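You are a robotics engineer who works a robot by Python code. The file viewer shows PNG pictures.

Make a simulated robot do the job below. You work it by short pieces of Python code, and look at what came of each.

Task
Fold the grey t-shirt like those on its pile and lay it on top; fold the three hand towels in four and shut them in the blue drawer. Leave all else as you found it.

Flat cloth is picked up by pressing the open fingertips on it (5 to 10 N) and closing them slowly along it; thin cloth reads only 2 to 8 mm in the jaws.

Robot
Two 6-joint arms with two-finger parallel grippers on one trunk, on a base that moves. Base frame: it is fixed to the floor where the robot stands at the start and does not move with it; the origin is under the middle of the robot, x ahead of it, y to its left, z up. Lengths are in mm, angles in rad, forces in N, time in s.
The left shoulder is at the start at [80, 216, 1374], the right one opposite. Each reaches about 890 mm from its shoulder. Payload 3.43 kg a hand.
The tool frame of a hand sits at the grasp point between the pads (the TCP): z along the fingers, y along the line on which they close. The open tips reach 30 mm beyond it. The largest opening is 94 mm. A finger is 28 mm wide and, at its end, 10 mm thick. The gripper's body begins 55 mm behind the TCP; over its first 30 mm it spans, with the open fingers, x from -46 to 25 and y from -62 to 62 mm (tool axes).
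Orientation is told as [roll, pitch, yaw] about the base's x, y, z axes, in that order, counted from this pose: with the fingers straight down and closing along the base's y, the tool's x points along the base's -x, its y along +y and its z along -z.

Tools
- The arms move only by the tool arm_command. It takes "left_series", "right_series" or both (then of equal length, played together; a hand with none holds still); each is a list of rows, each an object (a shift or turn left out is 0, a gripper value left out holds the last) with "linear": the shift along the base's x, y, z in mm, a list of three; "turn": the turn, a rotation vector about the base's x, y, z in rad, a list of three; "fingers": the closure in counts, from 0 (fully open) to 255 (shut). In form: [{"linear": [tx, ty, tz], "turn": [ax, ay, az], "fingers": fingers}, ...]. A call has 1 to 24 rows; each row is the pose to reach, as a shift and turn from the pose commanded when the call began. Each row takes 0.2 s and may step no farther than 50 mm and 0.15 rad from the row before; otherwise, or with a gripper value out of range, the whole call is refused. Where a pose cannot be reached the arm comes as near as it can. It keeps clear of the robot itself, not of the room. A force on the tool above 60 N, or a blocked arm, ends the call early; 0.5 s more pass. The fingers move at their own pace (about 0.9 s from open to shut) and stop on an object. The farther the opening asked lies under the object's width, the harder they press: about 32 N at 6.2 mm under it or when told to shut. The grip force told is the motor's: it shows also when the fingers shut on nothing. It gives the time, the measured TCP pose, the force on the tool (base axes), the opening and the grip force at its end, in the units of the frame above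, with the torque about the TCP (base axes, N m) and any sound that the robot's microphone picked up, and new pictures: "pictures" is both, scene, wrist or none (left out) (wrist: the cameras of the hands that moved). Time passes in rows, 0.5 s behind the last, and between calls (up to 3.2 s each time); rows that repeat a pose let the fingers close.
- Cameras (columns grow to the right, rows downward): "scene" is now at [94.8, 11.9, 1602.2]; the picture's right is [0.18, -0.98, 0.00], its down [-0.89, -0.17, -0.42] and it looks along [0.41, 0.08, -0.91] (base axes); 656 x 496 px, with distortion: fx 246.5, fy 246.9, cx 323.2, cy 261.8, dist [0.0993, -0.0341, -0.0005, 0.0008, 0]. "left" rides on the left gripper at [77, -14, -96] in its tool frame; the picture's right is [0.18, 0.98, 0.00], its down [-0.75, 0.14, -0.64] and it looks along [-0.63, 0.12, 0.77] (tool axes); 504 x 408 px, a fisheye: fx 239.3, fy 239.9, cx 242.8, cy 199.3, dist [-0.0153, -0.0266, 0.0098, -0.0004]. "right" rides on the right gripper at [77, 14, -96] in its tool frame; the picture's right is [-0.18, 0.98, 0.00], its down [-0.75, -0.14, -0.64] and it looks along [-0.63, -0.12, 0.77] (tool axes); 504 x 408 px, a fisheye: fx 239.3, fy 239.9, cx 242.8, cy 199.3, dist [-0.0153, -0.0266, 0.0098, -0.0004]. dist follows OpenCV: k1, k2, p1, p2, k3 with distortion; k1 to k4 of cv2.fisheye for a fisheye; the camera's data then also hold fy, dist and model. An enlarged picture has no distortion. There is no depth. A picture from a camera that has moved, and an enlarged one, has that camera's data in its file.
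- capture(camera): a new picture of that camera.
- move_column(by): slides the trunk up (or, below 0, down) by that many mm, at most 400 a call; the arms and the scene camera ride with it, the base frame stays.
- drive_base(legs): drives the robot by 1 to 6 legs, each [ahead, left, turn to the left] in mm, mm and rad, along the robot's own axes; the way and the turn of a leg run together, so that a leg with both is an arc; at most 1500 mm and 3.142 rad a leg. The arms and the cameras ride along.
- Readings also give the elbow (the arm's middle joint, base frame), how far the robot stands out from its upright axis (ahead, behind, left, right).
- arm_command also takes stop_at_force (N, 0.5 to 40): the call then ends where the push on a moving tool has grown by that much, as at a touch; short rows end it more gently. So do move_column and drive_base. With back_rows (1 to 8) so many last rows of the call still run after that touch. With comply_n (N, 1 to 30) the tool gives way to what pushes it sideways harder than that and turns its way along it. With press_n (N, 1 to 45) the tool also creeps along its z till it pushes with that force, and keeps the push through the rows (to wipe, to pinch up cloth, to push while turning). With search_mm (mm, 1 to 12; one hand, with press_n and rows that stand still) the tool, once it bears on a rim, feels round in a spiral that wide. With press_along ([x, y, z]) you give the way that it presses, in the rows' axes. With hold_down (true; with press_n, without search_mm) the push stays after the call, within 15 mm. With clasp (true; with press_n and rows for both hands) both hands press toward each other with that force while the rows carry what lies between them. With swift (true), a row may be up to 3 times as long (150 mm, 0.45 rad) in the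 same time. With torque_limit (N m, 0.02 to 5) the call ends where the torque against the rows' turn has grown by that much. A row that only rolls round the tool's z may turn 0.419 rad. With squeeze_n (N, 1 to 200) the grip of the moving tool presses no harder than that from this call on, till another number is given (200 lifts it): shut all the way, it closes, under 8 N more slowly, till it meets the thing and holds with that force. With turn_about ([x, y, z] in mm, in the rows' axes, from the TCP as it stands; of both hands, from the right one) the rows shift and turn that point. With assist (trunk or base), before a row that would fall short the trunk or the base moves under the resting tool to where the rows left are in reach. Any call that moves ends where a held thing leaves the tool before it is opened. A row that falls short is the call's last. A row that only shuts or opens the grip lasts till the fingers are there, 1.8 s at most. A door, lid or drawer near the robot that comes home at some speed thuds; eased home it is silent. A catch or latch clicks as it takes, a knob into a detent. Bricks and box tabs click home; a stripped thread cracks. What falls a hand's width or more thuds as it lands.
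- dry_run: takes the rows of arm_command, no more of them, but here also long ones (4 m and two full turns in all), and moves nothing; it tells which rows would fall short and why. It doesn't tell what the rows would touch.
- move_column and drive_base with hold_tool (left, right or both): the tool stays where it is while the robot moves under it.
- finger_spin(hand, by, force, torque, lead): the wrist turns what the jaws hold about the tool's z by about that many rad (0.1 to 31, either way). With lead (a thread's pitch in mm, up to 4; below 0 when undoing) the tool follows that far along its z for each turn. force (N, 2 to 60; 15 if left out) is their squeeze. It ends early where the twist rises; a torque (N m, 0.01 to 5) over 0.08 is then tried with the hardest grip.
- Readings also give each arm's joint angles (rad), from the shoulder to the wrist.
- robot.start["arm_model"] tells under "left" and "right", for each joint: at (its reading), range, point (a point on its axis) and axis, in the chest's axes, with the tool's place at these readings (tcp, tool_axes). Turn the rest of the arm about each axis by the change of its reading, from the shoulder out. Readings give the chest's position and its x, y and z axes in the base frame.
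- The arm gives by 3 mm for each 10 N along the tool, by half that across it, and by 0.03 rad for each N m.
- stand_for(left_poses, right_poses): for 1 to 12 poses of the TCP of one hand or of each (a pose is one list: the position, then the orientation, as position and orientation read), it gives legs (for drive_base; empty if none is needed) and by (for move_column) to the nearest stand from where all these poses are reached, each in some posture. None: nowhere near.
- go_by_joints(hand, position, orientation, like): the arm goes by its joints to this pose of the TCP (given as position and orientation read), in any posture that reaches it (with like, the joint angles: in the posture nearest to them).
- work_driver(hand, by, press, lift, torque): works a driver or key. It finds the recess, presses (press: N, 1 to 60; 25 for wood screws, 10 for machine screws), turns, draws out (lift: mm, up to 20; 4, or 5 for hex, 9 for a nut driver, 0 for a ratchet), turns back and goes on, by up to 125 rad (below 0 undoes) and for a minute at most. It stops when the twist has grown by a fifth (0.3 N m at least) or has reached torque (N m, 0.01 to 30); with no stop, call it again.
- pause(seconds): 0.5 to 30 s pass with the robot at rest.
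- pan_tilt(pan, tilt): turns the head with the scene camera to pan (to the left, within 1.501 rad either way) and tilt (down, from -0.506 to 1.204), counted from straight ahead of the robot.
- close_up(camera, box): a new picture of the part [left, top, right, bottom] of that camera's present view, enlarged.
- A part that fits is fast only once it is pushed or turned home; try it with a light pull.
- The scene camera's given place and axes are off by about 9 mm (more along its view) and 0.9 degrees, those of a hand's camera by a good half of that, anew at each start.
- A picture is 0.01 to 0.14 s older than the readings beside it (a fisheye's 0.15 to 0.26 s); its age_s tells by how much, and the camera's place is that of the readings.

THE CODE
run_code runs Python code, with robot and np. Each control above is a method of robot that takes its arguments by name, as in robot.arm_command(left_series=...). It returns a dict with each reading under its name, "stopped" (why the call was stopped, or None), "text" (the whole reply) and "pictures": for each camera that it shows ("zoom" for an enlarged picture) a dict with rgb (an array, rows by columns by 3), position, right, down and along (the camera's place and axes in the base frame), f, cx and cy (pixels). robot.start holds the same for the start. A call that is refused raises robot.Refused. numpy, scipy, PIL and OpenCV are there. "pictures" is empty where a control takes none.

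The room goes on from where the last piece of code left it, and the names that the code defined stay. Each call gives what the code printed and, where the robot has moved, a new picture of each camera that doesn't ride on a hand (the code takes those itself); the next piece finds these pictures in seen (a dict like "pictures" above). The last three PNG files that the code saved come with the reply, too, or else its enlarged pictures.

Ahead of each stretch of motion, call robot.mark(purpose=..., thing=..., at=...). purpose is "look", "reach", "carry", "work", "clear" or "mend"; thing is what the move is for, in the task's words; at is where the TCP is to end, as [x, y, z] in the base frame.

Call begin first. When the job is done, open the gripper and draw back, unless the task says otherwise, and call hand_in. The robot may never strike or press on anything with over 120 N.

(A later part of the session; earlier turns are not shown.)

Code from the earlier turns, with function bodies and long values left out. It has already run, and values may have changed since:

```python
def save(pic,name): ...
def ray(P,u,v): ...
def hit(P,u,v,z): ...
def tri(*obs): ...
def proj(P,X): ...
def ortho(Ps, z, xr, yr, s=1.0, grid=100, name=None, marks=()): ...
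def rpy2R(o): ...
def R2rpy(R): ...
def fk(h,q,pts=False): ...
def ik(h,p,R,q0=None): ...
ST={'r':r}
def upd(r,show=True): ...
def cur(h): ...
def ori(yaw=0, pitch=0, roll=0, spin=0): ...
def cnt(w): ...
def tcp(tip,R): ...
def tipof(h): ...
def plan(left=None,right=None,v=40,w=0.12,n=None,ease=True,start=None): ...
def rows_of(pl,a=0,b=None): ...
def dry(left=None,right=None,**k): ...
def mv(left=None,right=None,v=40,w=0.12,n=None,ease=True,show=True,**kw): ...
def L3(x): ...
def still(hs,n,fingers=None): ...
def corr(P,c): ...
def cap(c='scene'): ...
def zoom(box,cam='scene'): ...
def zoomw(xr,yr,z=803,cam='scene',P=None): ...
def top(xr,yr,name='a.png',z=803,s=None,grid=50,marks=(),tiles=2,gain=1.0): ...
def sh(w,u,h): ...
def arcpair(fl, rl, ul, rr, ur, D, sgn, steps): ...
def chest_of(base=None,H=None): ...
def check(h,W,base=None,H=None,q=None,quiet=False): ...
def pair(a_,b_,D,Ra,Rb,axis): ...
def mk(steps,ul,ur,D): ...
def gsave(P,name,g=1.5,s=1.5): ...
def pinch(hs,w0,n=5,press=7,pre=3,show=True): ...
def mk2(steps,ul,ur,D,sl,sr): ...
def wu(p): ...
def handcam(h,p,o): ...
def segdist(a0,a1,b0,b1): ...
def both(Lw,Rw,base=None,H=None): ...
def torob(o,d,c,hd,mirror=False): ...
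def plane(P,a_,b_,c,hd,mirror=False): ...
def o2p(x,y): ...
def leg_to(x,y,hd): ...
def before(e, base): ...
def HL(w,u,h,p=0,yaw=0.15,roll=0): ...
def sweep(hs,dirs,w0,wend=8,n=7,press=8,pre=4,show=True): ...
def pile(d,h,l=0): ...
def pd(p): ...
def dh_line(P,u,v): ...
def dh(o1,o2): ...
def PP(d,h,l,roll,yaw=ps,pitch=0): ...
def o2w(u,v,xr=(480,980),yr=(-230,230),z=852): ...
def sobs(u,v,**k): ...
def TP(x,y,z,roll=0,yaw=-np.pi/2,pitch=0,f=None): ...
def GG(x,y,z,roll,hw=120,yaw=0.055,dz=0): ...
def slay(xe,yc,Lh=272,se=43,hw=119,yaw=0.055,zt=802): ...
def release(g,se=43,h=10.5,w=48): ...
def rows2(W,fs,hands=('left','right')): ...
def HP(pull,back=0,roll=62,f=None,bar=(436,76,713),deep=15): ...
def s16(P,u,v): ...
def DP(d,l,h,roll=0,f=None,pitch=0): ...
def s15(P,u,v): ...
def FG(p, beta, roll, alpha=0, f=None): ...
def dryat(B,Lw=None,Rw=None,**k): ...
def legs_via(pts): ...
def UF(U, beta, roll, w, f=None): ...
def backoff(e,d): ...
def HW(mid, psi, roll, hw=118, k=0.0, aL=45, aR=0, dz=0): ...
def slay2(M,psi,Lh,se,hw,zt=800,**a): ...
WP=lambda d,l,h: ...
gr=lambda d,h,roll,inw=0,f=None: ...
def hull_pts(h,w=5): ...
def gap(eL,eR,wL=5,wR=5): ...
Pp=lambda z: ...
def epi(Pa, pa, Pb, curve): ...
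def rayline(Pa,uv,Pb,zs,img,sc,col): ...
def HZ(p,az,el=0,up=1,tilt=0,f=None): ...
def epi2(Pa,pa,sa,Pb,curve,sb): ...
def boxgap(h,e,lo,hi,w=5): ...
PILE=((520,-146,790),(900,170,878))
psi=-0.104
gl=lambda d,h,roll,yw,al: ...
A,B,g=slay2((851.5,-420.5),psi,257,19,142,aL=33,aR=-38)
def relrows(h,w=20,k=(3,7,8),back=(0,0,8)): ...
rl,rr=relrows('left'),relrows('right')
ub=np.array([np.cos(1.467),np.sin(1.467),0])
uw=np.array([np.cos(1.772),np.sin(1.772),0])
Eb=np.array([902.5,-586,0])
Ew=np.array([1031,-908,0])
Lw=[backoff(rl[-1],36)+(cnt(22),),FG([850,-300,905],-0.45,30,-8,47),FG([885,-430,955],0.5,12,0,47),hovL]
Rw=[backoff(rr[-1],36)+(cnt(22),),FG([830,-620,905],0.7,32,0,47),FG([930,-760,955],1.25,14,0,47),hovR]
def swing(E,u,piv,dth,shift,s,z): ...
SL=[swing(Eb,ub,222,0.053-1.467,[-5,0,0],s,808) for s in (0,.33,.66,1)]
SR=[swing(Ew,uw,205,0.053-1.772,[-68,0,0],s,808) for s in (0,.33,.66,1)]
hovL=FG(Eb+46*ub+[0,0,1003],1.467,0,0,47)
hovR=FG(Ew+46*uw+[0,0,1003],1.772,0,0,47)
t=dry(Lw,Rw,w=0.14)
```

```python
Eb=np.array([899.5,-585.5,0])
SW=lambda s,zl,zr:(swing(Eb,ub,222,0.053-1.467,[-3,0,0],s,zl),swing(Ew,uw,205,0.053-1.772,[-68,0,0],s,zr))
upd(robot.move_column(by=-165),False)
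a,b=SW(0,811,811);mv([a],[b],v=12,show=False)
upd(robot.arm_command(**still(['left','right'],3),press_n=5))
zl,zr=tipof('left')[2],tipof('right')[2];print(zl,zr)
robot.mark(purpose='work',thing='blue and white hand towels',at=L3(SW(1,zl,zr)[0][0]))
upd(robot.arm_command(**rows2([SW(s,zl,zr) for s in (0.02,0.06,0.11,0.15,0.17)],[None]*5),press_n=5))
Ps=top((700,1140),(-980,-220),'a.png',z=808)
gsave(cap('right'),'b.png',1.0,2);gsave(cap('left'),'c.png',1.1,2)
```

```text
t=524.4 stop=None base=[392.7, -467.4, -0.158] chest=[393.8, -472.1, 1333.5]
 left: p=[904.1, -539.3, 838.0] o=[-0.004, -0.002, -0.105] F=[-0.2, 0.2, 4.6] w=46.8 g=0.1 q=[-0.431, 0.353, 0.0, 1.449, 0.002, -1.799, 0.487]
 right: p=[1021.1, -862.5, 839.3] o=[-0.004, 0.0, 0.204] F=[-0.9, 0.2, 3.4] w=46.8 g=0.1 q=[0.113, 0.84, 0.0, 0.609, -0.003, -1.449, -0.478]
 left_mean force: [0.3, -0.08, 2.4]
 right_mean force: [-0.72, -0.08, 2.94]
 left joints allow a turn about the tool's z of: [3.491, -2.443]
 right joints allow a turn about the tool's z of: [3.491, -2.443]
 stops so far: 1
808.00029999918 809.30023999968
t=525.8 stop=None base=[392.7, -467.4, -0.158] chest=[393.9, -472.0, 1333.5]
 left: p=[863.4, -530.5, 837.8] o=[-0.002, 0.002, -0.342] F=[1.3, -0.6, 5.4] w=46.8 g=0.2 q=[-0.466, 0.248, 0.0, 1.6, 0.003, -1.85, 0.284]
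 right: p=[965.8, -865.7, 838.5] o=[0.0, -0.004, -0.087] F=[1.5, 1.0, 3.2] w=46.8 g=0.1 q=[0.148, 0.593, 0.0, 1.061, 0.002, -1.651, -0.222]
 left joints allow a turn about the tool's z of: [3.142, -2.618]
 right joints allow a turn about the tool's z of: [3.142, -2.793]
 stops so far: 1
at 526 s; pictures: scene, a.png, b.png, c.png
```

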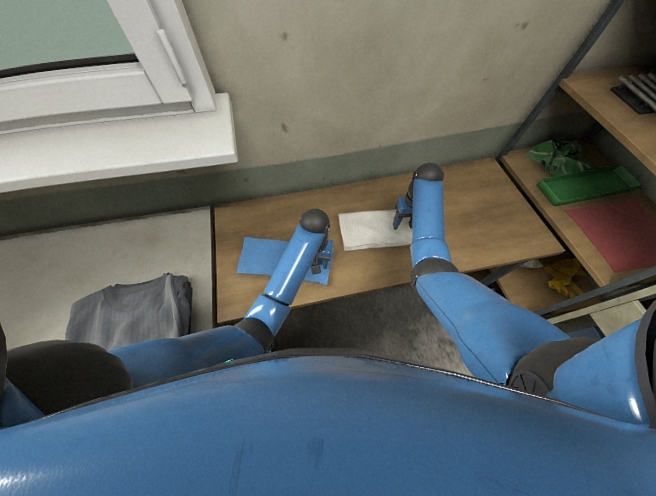

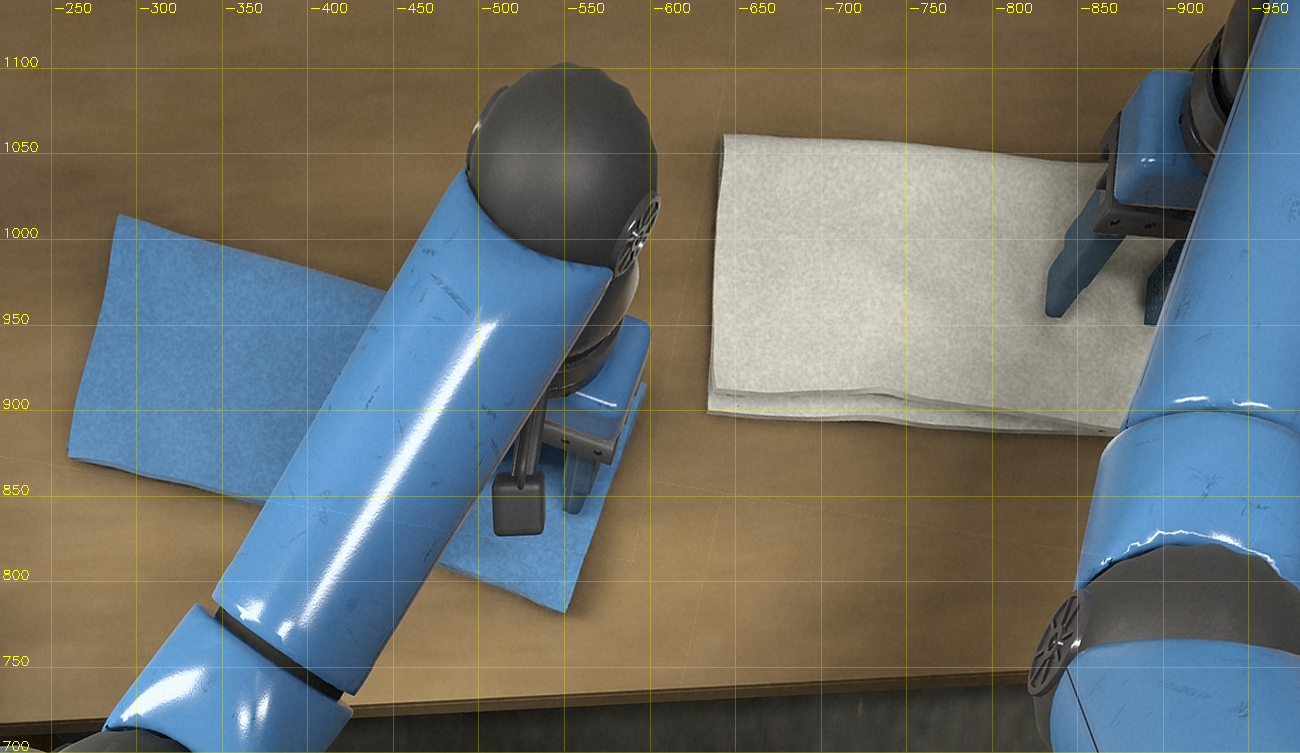

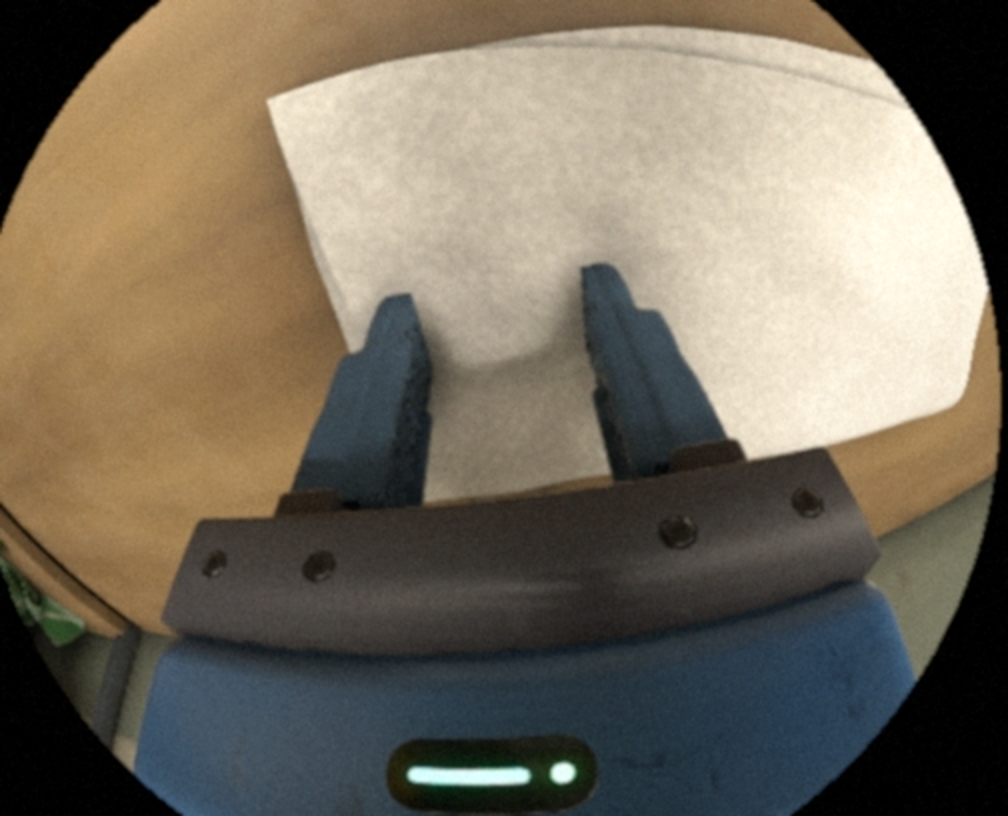

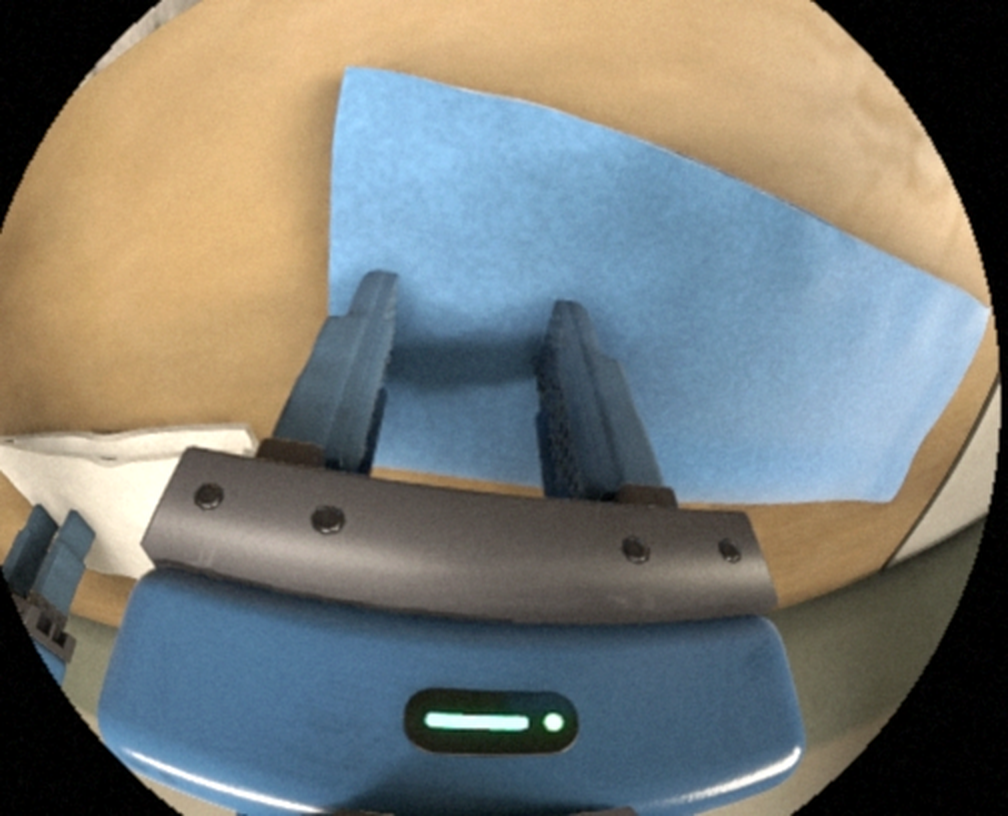

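```python
zl,zr=tipof('left')[2],tipof('right')[2]
ss=0.17+0.83*np.cumsum([.4,.8]+[1]*13+[.8,.5,.25])/15.75
W=[SW(s,zl,zr) for s in ss]
t=robot.dry_run(**rows2(W,[None]*len(W)))['text'];print(t,ss[-1])
if 'every row' in t:
    upd(robot.arm_command(**rows2(W,[None]*len(W)),press_n=5))
    Ps=top((660,1080),(-860,-240),'a.png',z=808)
    gsave(cap('right'),'b.png',1.0,2);gsave(cap('left'),'c.png',1.1,2)
```

```text
every row is in reach 1.0
t=529.9 stop=None base=[392.7, -467.4, -0.158] chest=[393.7, -472.4, 1333.4]
 left: p=[742.8, -374.8, 837.0] o=[0.009, 0.0, -1.52] F=[0.7, -1.8, 4.7] w=46.8 g=0.0 q=[-0.253, -0.258, 0.0, 2.161, -0.003, -1.894, -1.108]
 right: p=[761.8, -716.1, 837.1] o=[0.005, 0.0, -1.524] F=[0.7, -1.5, 2.8] w=47.1 g=0.3 q=[-0.105, -0.07, 0.0, 1.986, 0.0, -1.911, 1.468]
 left joints allow a turn about the tool's z of: [1.745, -4.014]
 right joints allow a turn about the tool's z of: [1.396, -4.363]
 stops so far: 1
at 530 s; pictures: scene, a.png, b.png, c.png
```

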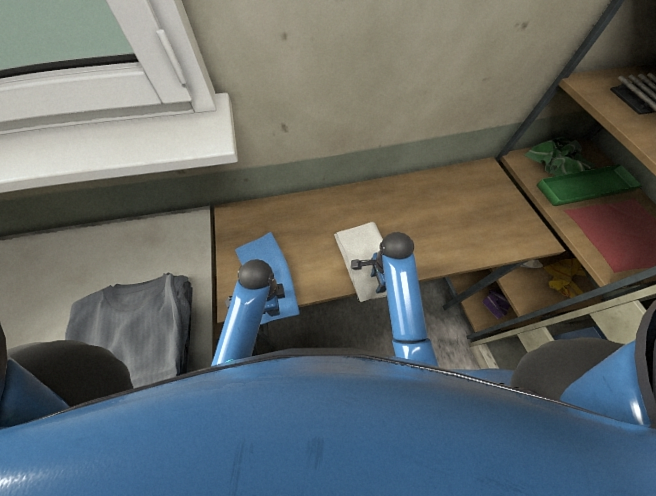

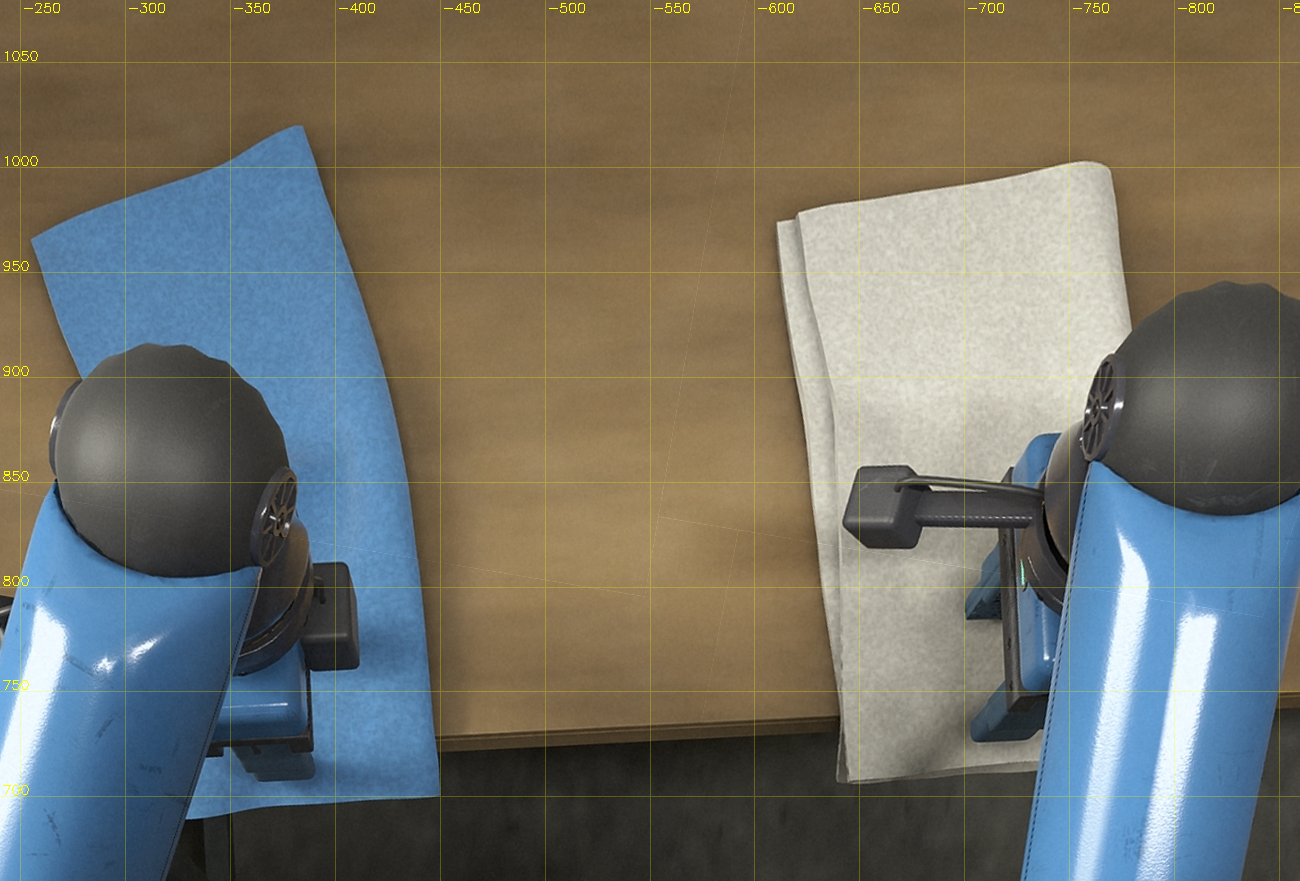

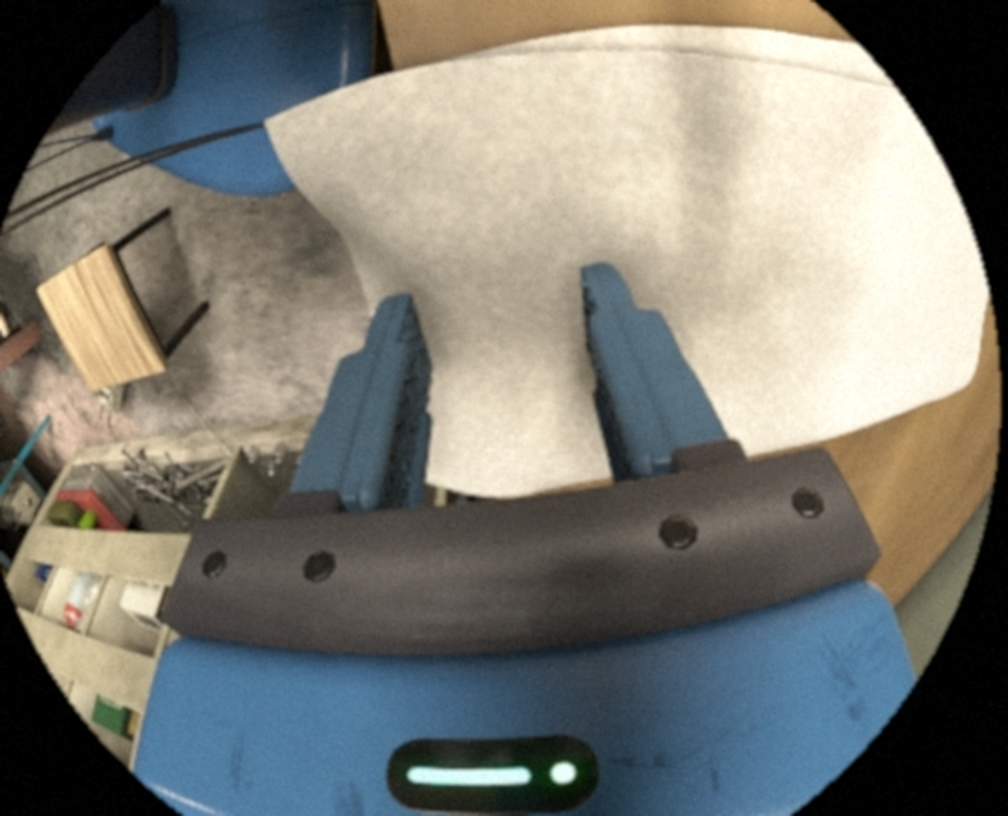

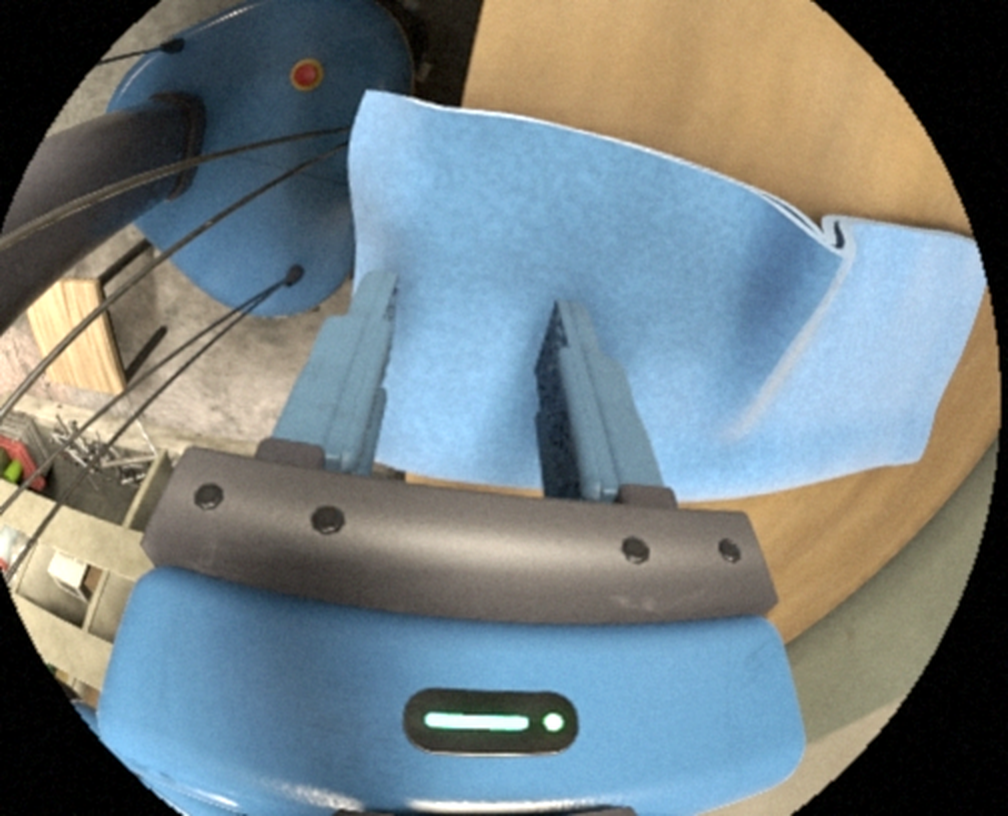

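```python
B2=(245,-444,-0.158)
gL=UF([721,-380,810],0.1,50,40,40);gR=UF([739,-716,810],0.06,50,40,40)
both([backoff(gL,35),gL],[backoff(gR,35),gR],B2)
robot.mark(purpose='reach',thing='blue and white hand towels',at=L3(gL[0]))
pL,RL=cur('left');pR,RR=cur('right')
Lw=[(pL+[0,0,14],RL),FG([765,-378,862],0.06,16,0,40)];Rw=[(pR+[0,0,14],RR),FG([785,-719,862],0.06,16,0,40)]
t=dry(Lw,Rw)
if 'every row' in t:
    mv(Lw,Rw,v=22,show=False)
    upd(robot.drive_base(legs=[[-150,0,0]]))
    Ps=top((660,1080),(-860,-240),'a.png',z=808)
    gsave(cap('right'),'b.png',1.0,2);gsave(cap('left'),'c.png',1.1,2)
```

```text
err 0.0 0.0 [-0.67 -0.39  2.03 -0.74 -1.14 -0.5 ] [ 0.1  -0.33  1.98  0.32 -0.83  1.14] gap 313 elb z 985 979
err 0.0 0.0 [-0.58 -0.34  1.92 -0.72 -1.04 -0.53] [ 0.06 -0.25  1.85  0.31 -0.77  1.16] gap 316 elb z 980 974
5 rows: every row is in reach
t=533.3 stop=None base=[247.1, -448.9, -0.158] chest=[245.4, -448.2, 1333.3]
 left: p=[607.5, -353.3, 889.5] o=[0.276, 0.005, -1.51] F=[-0.1, 1.0, 0.9] w=39.9 g=0.0 q=[-0.356, -0.318, 0.0, 2.354, -0.157, -1.801, -1.047]
 right: p=[628.1, -693.7, 889.0] o=[0.278, 0.002, -1.506] F=[0.0, 0.5, 0.0] w=39.9 g=0.0 q=[-0.075, -0.141, 0.0, 2.203, 0.044, -1.785, 1.436]
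 stops so far: 1
at 533 s; pictures: scene, a.png, b.png, c.png
```

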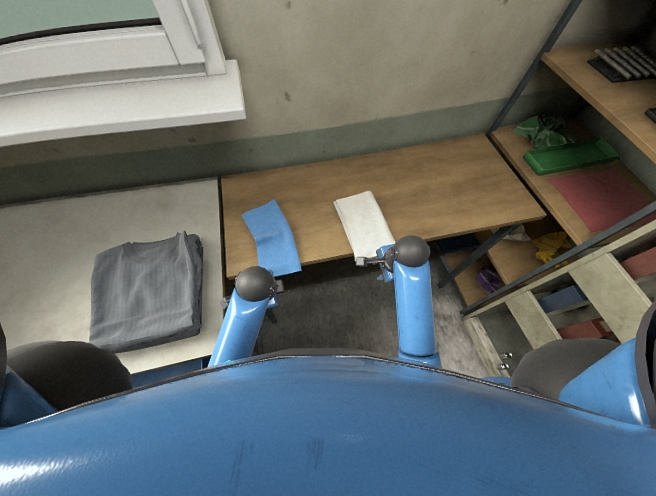

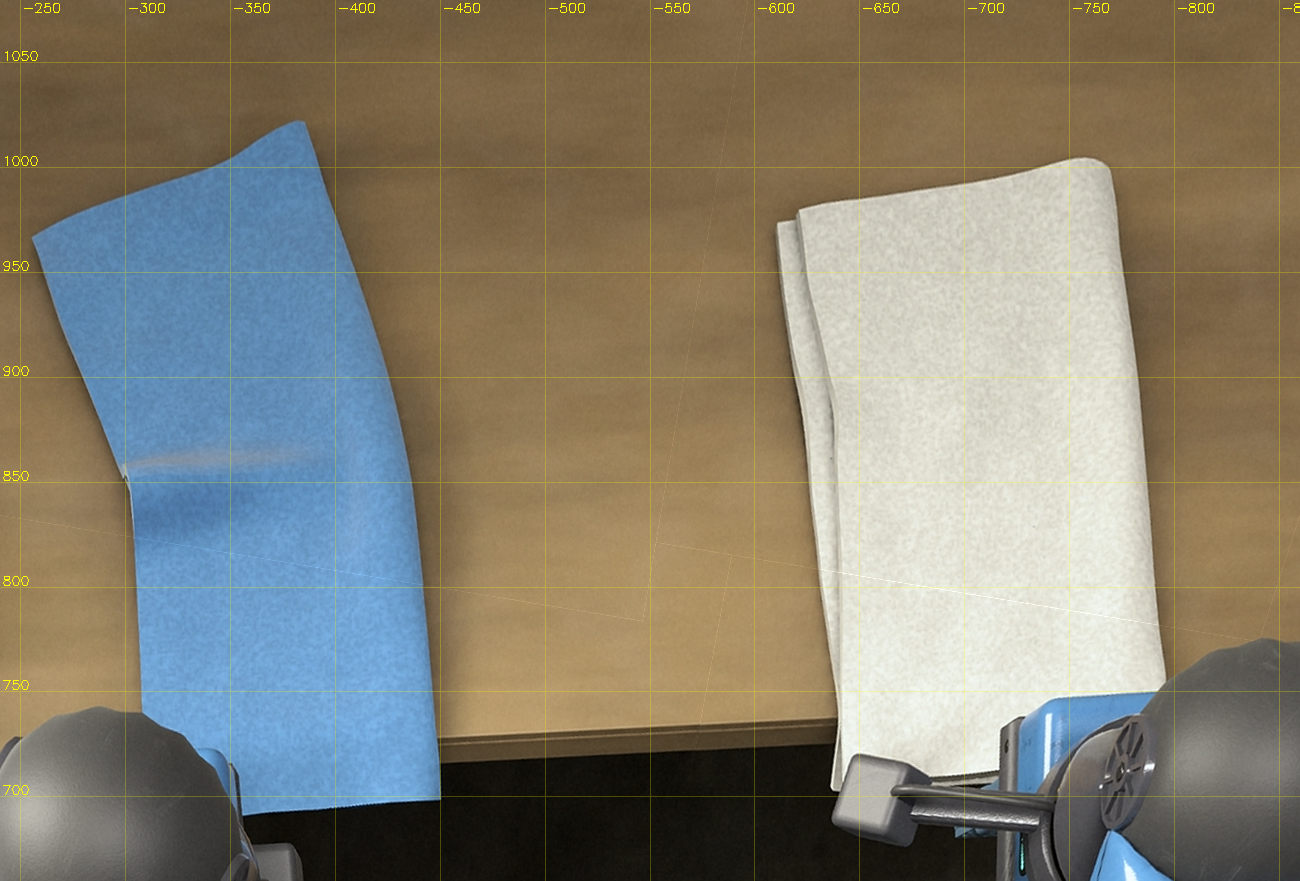

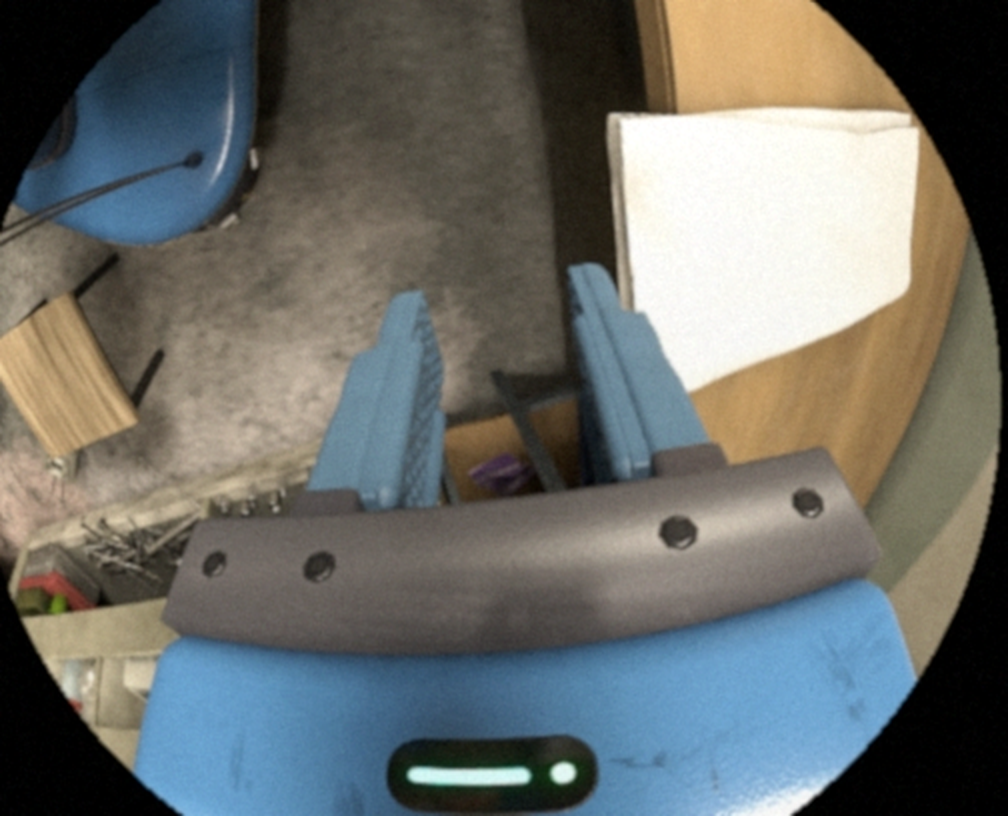

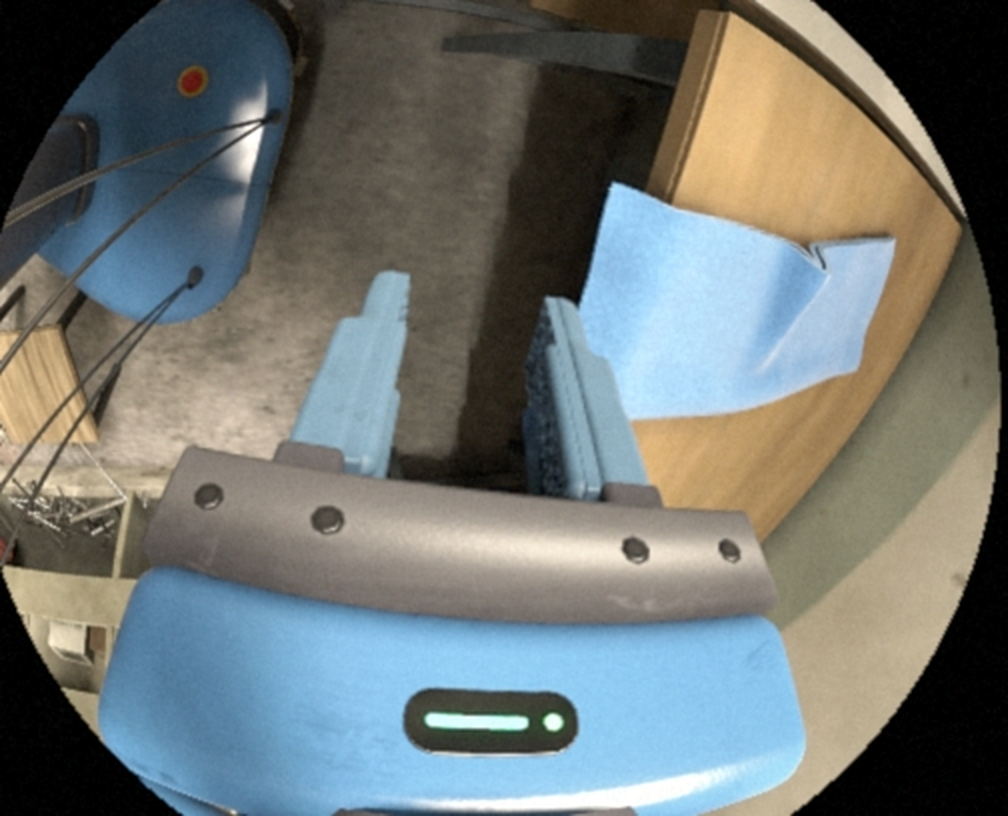

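```python
UL,UR=[719,-378,811],[737,-717,811]
gL=lambda w:UF(UL,0.07,50,w);gR=lambda w:UF(UR,0.08,50,w)
Lw=[backoff(gL(40),40),backoff(gL(40),15),gL(40)];Rw=[backoff(gR(40),40),backoff(gR(40),15),gR(40)]
t=dry(Lw,Rw)
if 'every row' in t:
    robot.mark(purpose='reach',thing='blue and white hand towels',at=L3(gL(6)[0]))
    r=mv(Lw,Rw,v=22,w=0.13)
    gsave(zoom([150,60,350,240],'right'),'b.png',1.0,2);gsave(zoom([140,60,340,240],'left'),'c.png',1.1,2)
```

```text
8 rows: every row is in reach
t=535.4 stop=None base=[247.3, -448.9, -0.158] chest=[245.6, -448.2, 1333.3]
 left: p=[683.6, -380.2, 815.1] o=[0.869, -0.004, -1.503] F=[-0.2, 0.8, 1.4] w=39.9 g=0.0 q=[-0.543, -0.372, 0.0, 1.95, -0.684, -0.993, -0.59]
 right: p=[702.0, -720.1, 814.7] o=[0.873, 0.0, -1.491] F=[-0.6, 0.7, 0.5] w=39.9 g=0.0 q=[0.068, -0.258, 0.0, 1.861, 0.337, -0.784, 1.126]
 left joints allow a turn about the tool's z of: [2.443, -3.491]
 right joints allow a turn about the tool's z of: [1.745, -4.014]
 stops so far: 1
at 535 s; pictures: scene, b.png, c.png
```

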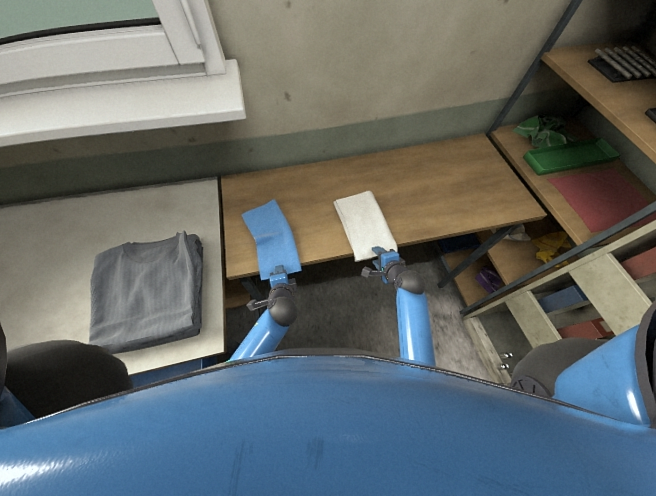

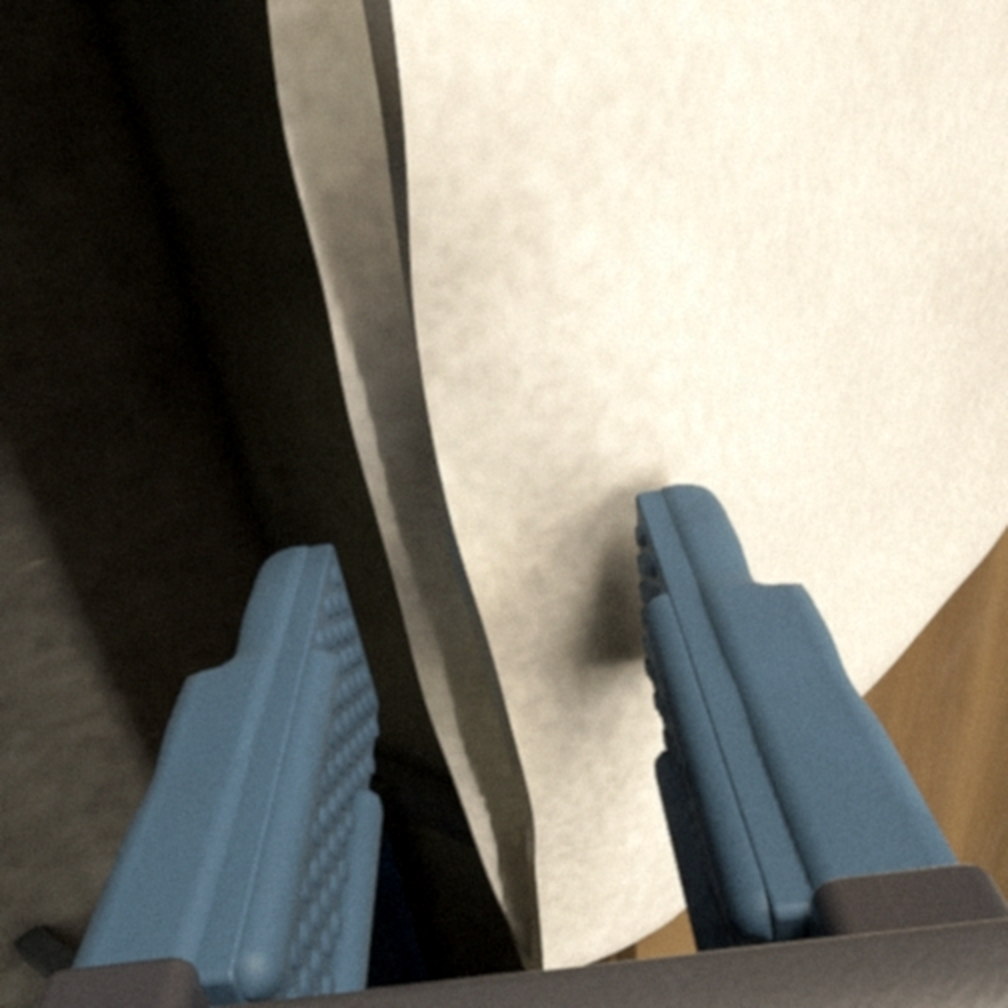

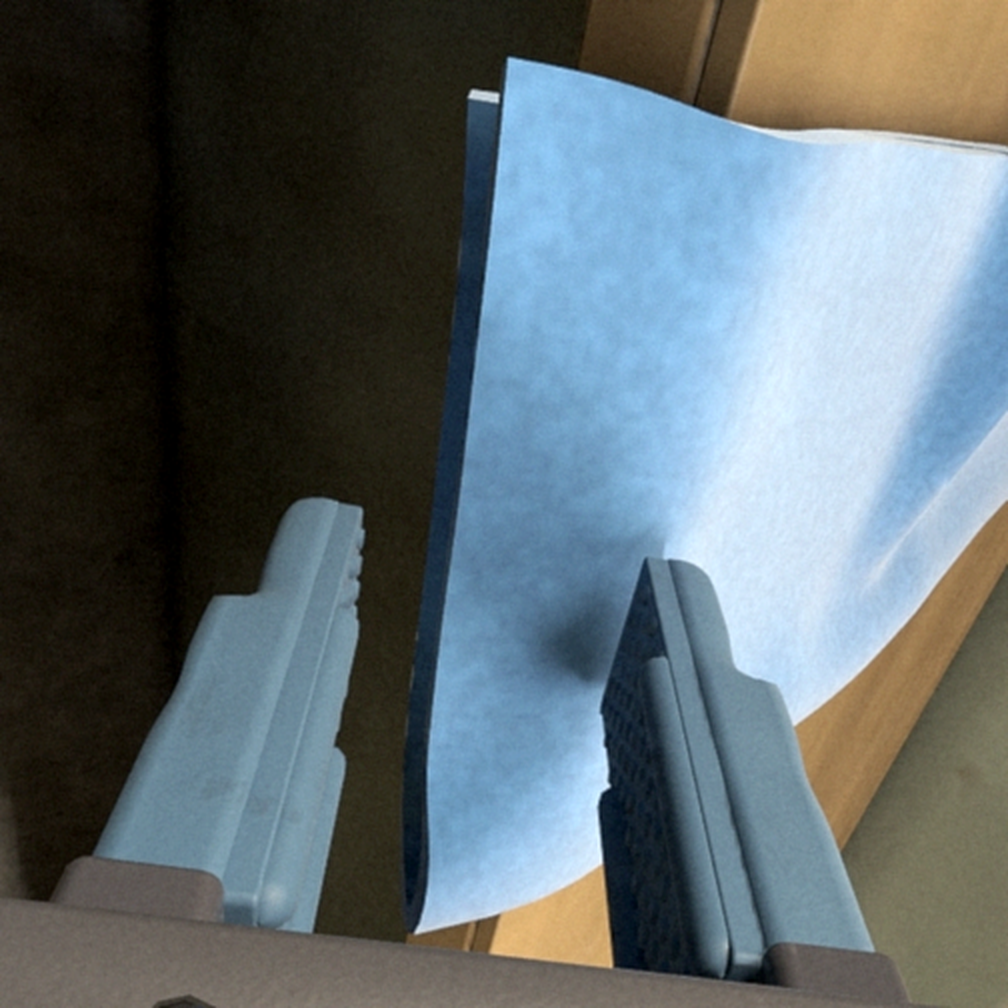

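```python
UL,UR=[720,-378,810],[738,-717,809]
ws=[32,22,12,7,7,7];fs=[cnt(32),cnt(22),cnt(12),255,255,255]
upd(robot.arm_command(**rows2([(gL(w),gR(w)) for w in ws],fs)))
wl,wr=ST['r']['left_gripper_width'],ST['r']['right_gripper_width']
Lw=[FG([722,-378,850],0.07,50),FG([750,-375,960],0.05,50),FG([800,-372,1090],0.0,56),FG([830,-370,1190],-0.05,66)]
Rw=[FG([740,-717,850],0.08,50),FG([760,-720,960],0.05,50),FG([780,-728,1090],0.0,56),FG([790,-735,1170],-0.05,64)]
both(Lw,Rw);t=dry(Lw,Rw)
if 'every row' in t and min(wl,wr)>4:
    robot.mark(purpose='carry',thing='blue and white hand towels',at=L3(Lw[-1][0]))
    r=mv(Lw,Rw,v=30)
    gsave(zoom([200,150,470,330]),'a.png',1.0,1.6);gsave(cap('right'),'b.png',1.0,2);gsave(cap('left'),'c.png',1.1,2)
```

```text
t=536.6 stop=None base=[247.3, -448.9, -0.158] chest=[245.4, -448.2, 1333.3]
 left: p=[694.4, -380.5, 826.7] o=[0.876, 0.003, -1.496] F=[0.6, 2.5, 0.7] w=2.1 g=32.2 q=[-0.522, -0.349, 0.0, 1.965, -0.672, -1.016, -0.634]
 right: p=[711.8, -719.3, 825.9] o=[0.871, 0.0, -1.489] F=[-1.3, 0.1, 0.0] w=3.9 g=5.3 q=[0.058, -0.234, 0.0, 1.874, 0.312, -0.819, 1.159]
 left_mean force: [0.69, 2.33, 0.64]
 right_mean force: [-1.59, 0.1, 0.05]
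 left joints allow a turn about the tool's z of: [2.269, -3.665]
 right joints allow a turn about the tool's z of: [1.745, -4.189]
 stops so far: 1
err 0.0 0.0 [-0.5  -0.34  2.09 -0.61 -1.11 -0.75] [ 0.05 -0.22  2.    0.27 -0.95  1.22] gap 330 elb z 979 972
err 0.0 0.0 [-0.41 -0.2   2.34 -0.47 -1.39 -1.05] [ 0.03 -0.08  2.22  0.19 -1.29  1.36] gap 339 elb z 971 969
err 0.0 0.0 [-0.31  0.09  2.47 -0.38 -1.63 -1.32] [ 0.02  0.15  2.39  0.15 -1.57  1.47] gap 355 elb z 976 980
err 0.0 0.0 [-0.25  0.3   2.51 -0.33 -1.67 -1.45] [ 0.02  0.28  2.46  0.11 -1.63  1.52] gap 367 elb z 998 995
12 rows: every row is in reach
at 537 s; pictures: scene
```

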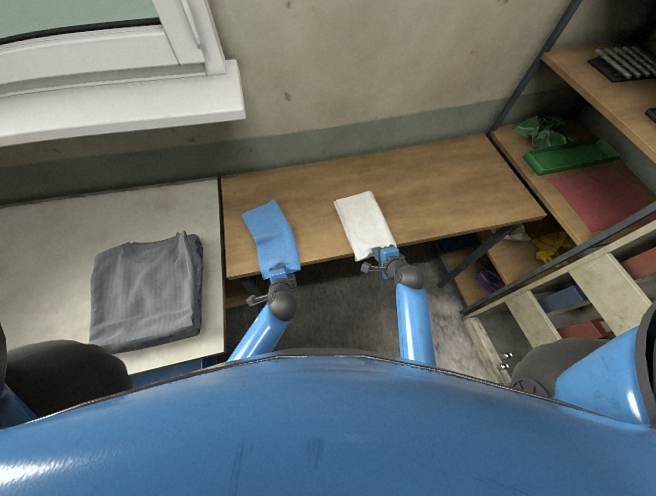

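```python
gsave(zoom([170,80,330,240],'right'),'b.png',1.0,2);gsave(zoom([160,80,320,240],'left'),'c.png',1.1,2)
gsave(zoomw((670,780),(-820,-290),810),'a.png',1.0,1.8)
r=robot.capture(camera='left');print({k:r[k] for k in r if 'width' in k or 'finger' in k})
```

```text
{}
at 537 s; pictures: b.png, c.png, a.png
```

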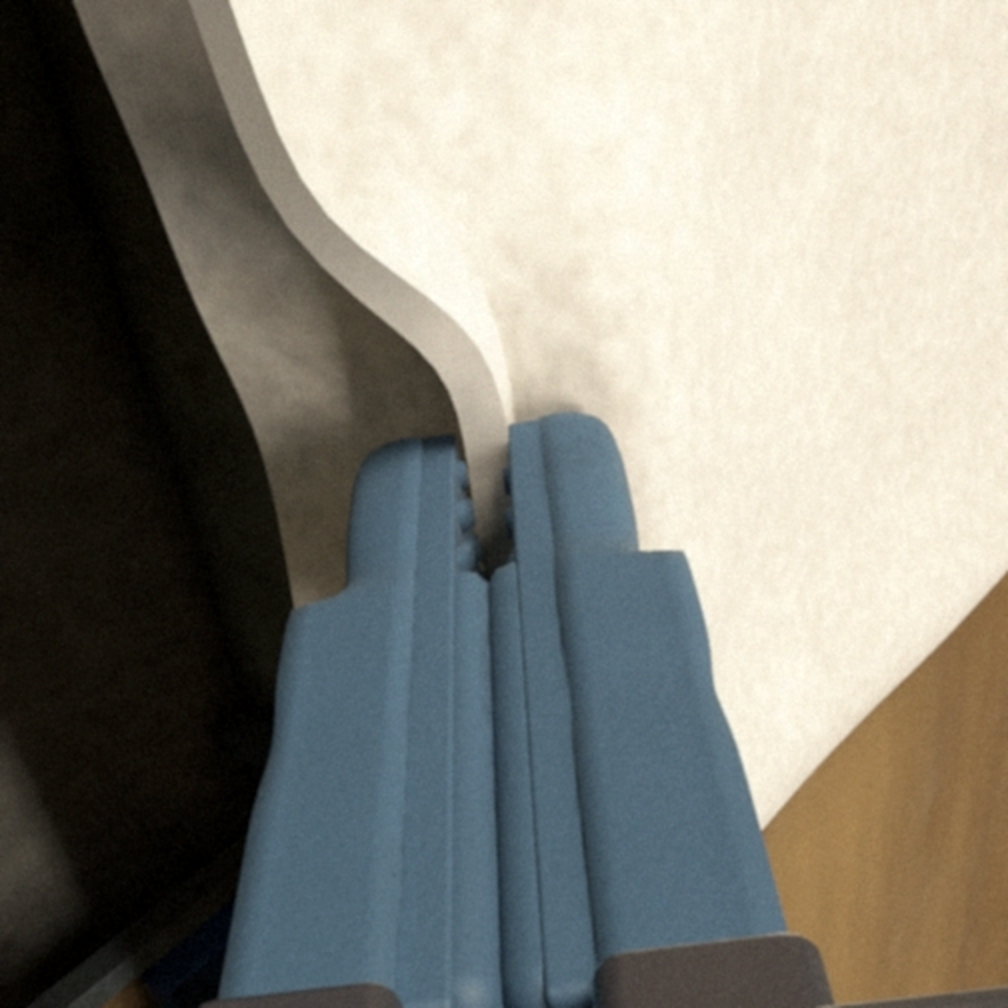

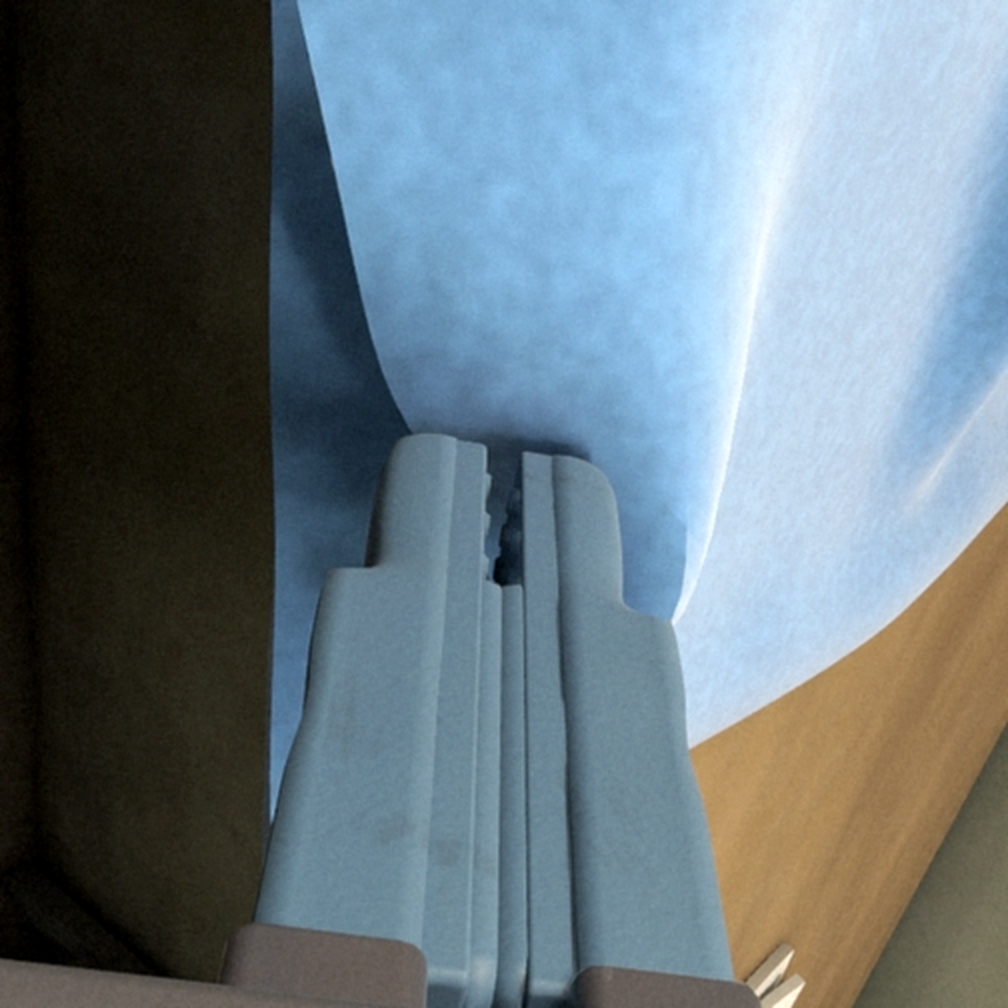

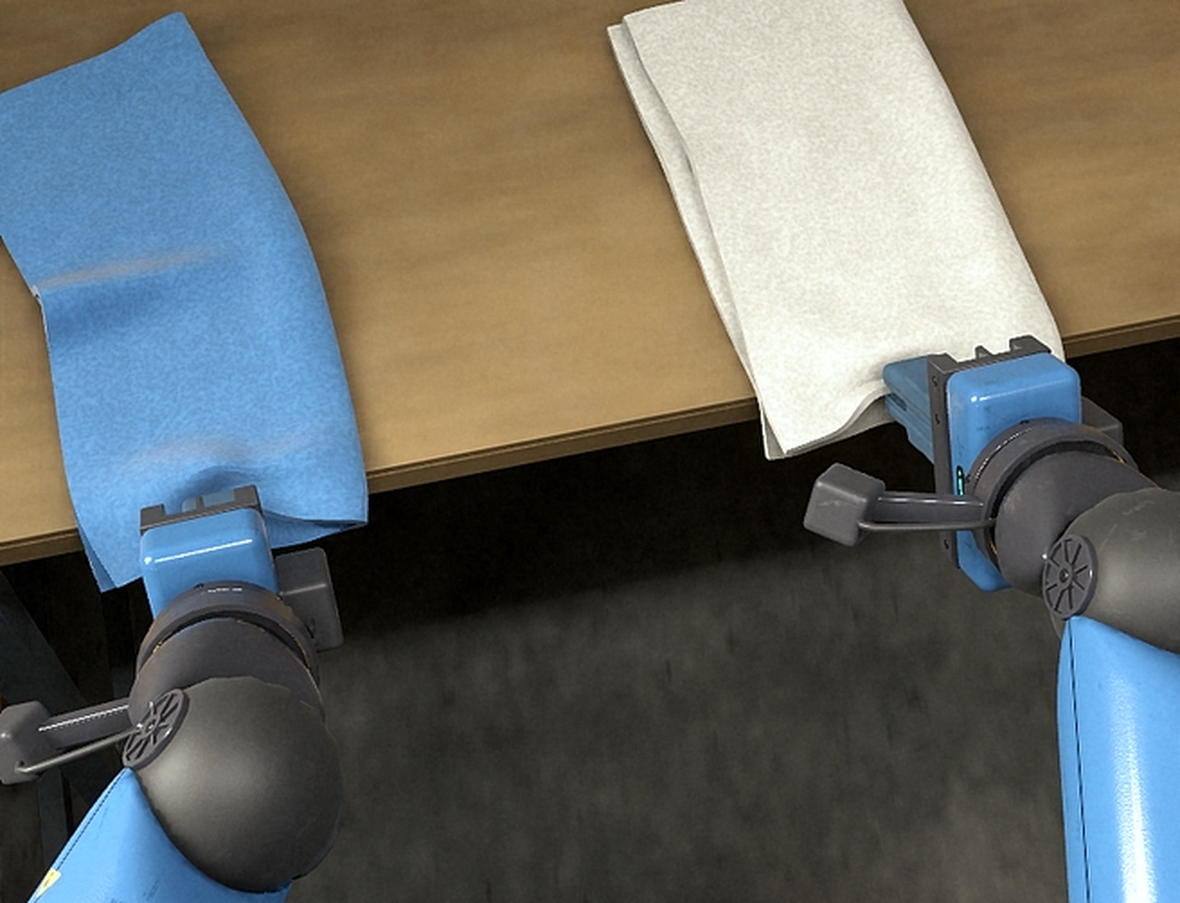

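```python
robot.mark(purpose='mend',thing='blue and white hand towels',at=[660,-382,815])
for roll in (62,70,76):
    a,b=FG([665,-382,805],0.07,roll,0),FG([683,-721,805],0.08,roll,0)
    print(roll);both([a],[b]);dry([a],[b])
eL,eR=cur('left'),cur('right')
upd(robot.arm_command(**rows2([(backoff(eL,d),backoff(eR,d)) for d in (0,0,6)],[cnt(16)]*3)),False)
Lw=[backoff(eL,32)+(cnt(16),),FG([668,-382,815],0.07,66,0,46)];Rw=[backoff(eR,32)+(cnt(16),),FG([686,-721,815],0.08,66,0,46)]
t=dry(Lw,Rw)
if 'every row' in t:
    r=mv(Lw,Rw,v=20)
    ZR=zoom([150,20,390,220],'right');gsave(ZR,'b.png',1.0,2);ZL=zoom([140,20,380,220],'left');gsave(ZL,'c.png',1.1,2)
    Zs=zoomw((670,780),(-820,-290),810);gsave(Zs,'a.png',1.0,1.8)
```

```text
62
err 0.0 0.0 [-0.82 -0.47  1.91 -1.08 -1.05 -0.13] [ 0.17 -0.42  1.88  0.75 -0.54  0.69] gap 318 elb z 994 988
4 rows: every row is in reach
70
err 0.0 0.0 [-0.89 -0.46  1.81 -1.29 -1.07  0.07] [ 0.2  -0.43  1.79  1.2  -0.44  0.24] gap 316 elb z 993 989
5 rows: every row is in reach
76
err 0.0 0.0 [-0.93 -0.45  1.72 -1.44 -1.11  0.22] [ 0.22 -0.43  1.71  1.61 -0.44 -0.16] gap 316 elb z 991 988
6 rows: every row is in reach
5 rows: every row is in reach
t=540.2 stop=None base=[247.3, -448.9, -0.158] chest=[245.5, -448.2, 1333.3]
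 left: p=[641.1, -383.6, 827.5] o=[1.15, -0.003, -1.504] F=[1.0, 2.0, 1.8] w=46.2 g=0.2 q=[-0.838, -0.475, 0.0, 1.899, -1.169, -1.047, -0.07]
 right: p=[659.1, -722.3, 826.6] o=[1.154, -0.003, -1.496] F=[0.2, 0.7, 0.8] w=45.9 g=0.0 q=[0.171, -0.431, 0.0, 1.868, 0.892, -0.478, 0.564]
 left joints allow a turn about the tool's z of: [2.793, -2.967]
 right joints allow a turn about the tool's z of: [2.443, -3.491]
 stops so far: 1
at 540 s; pictures: scene, b.png, c.png, a.png
```

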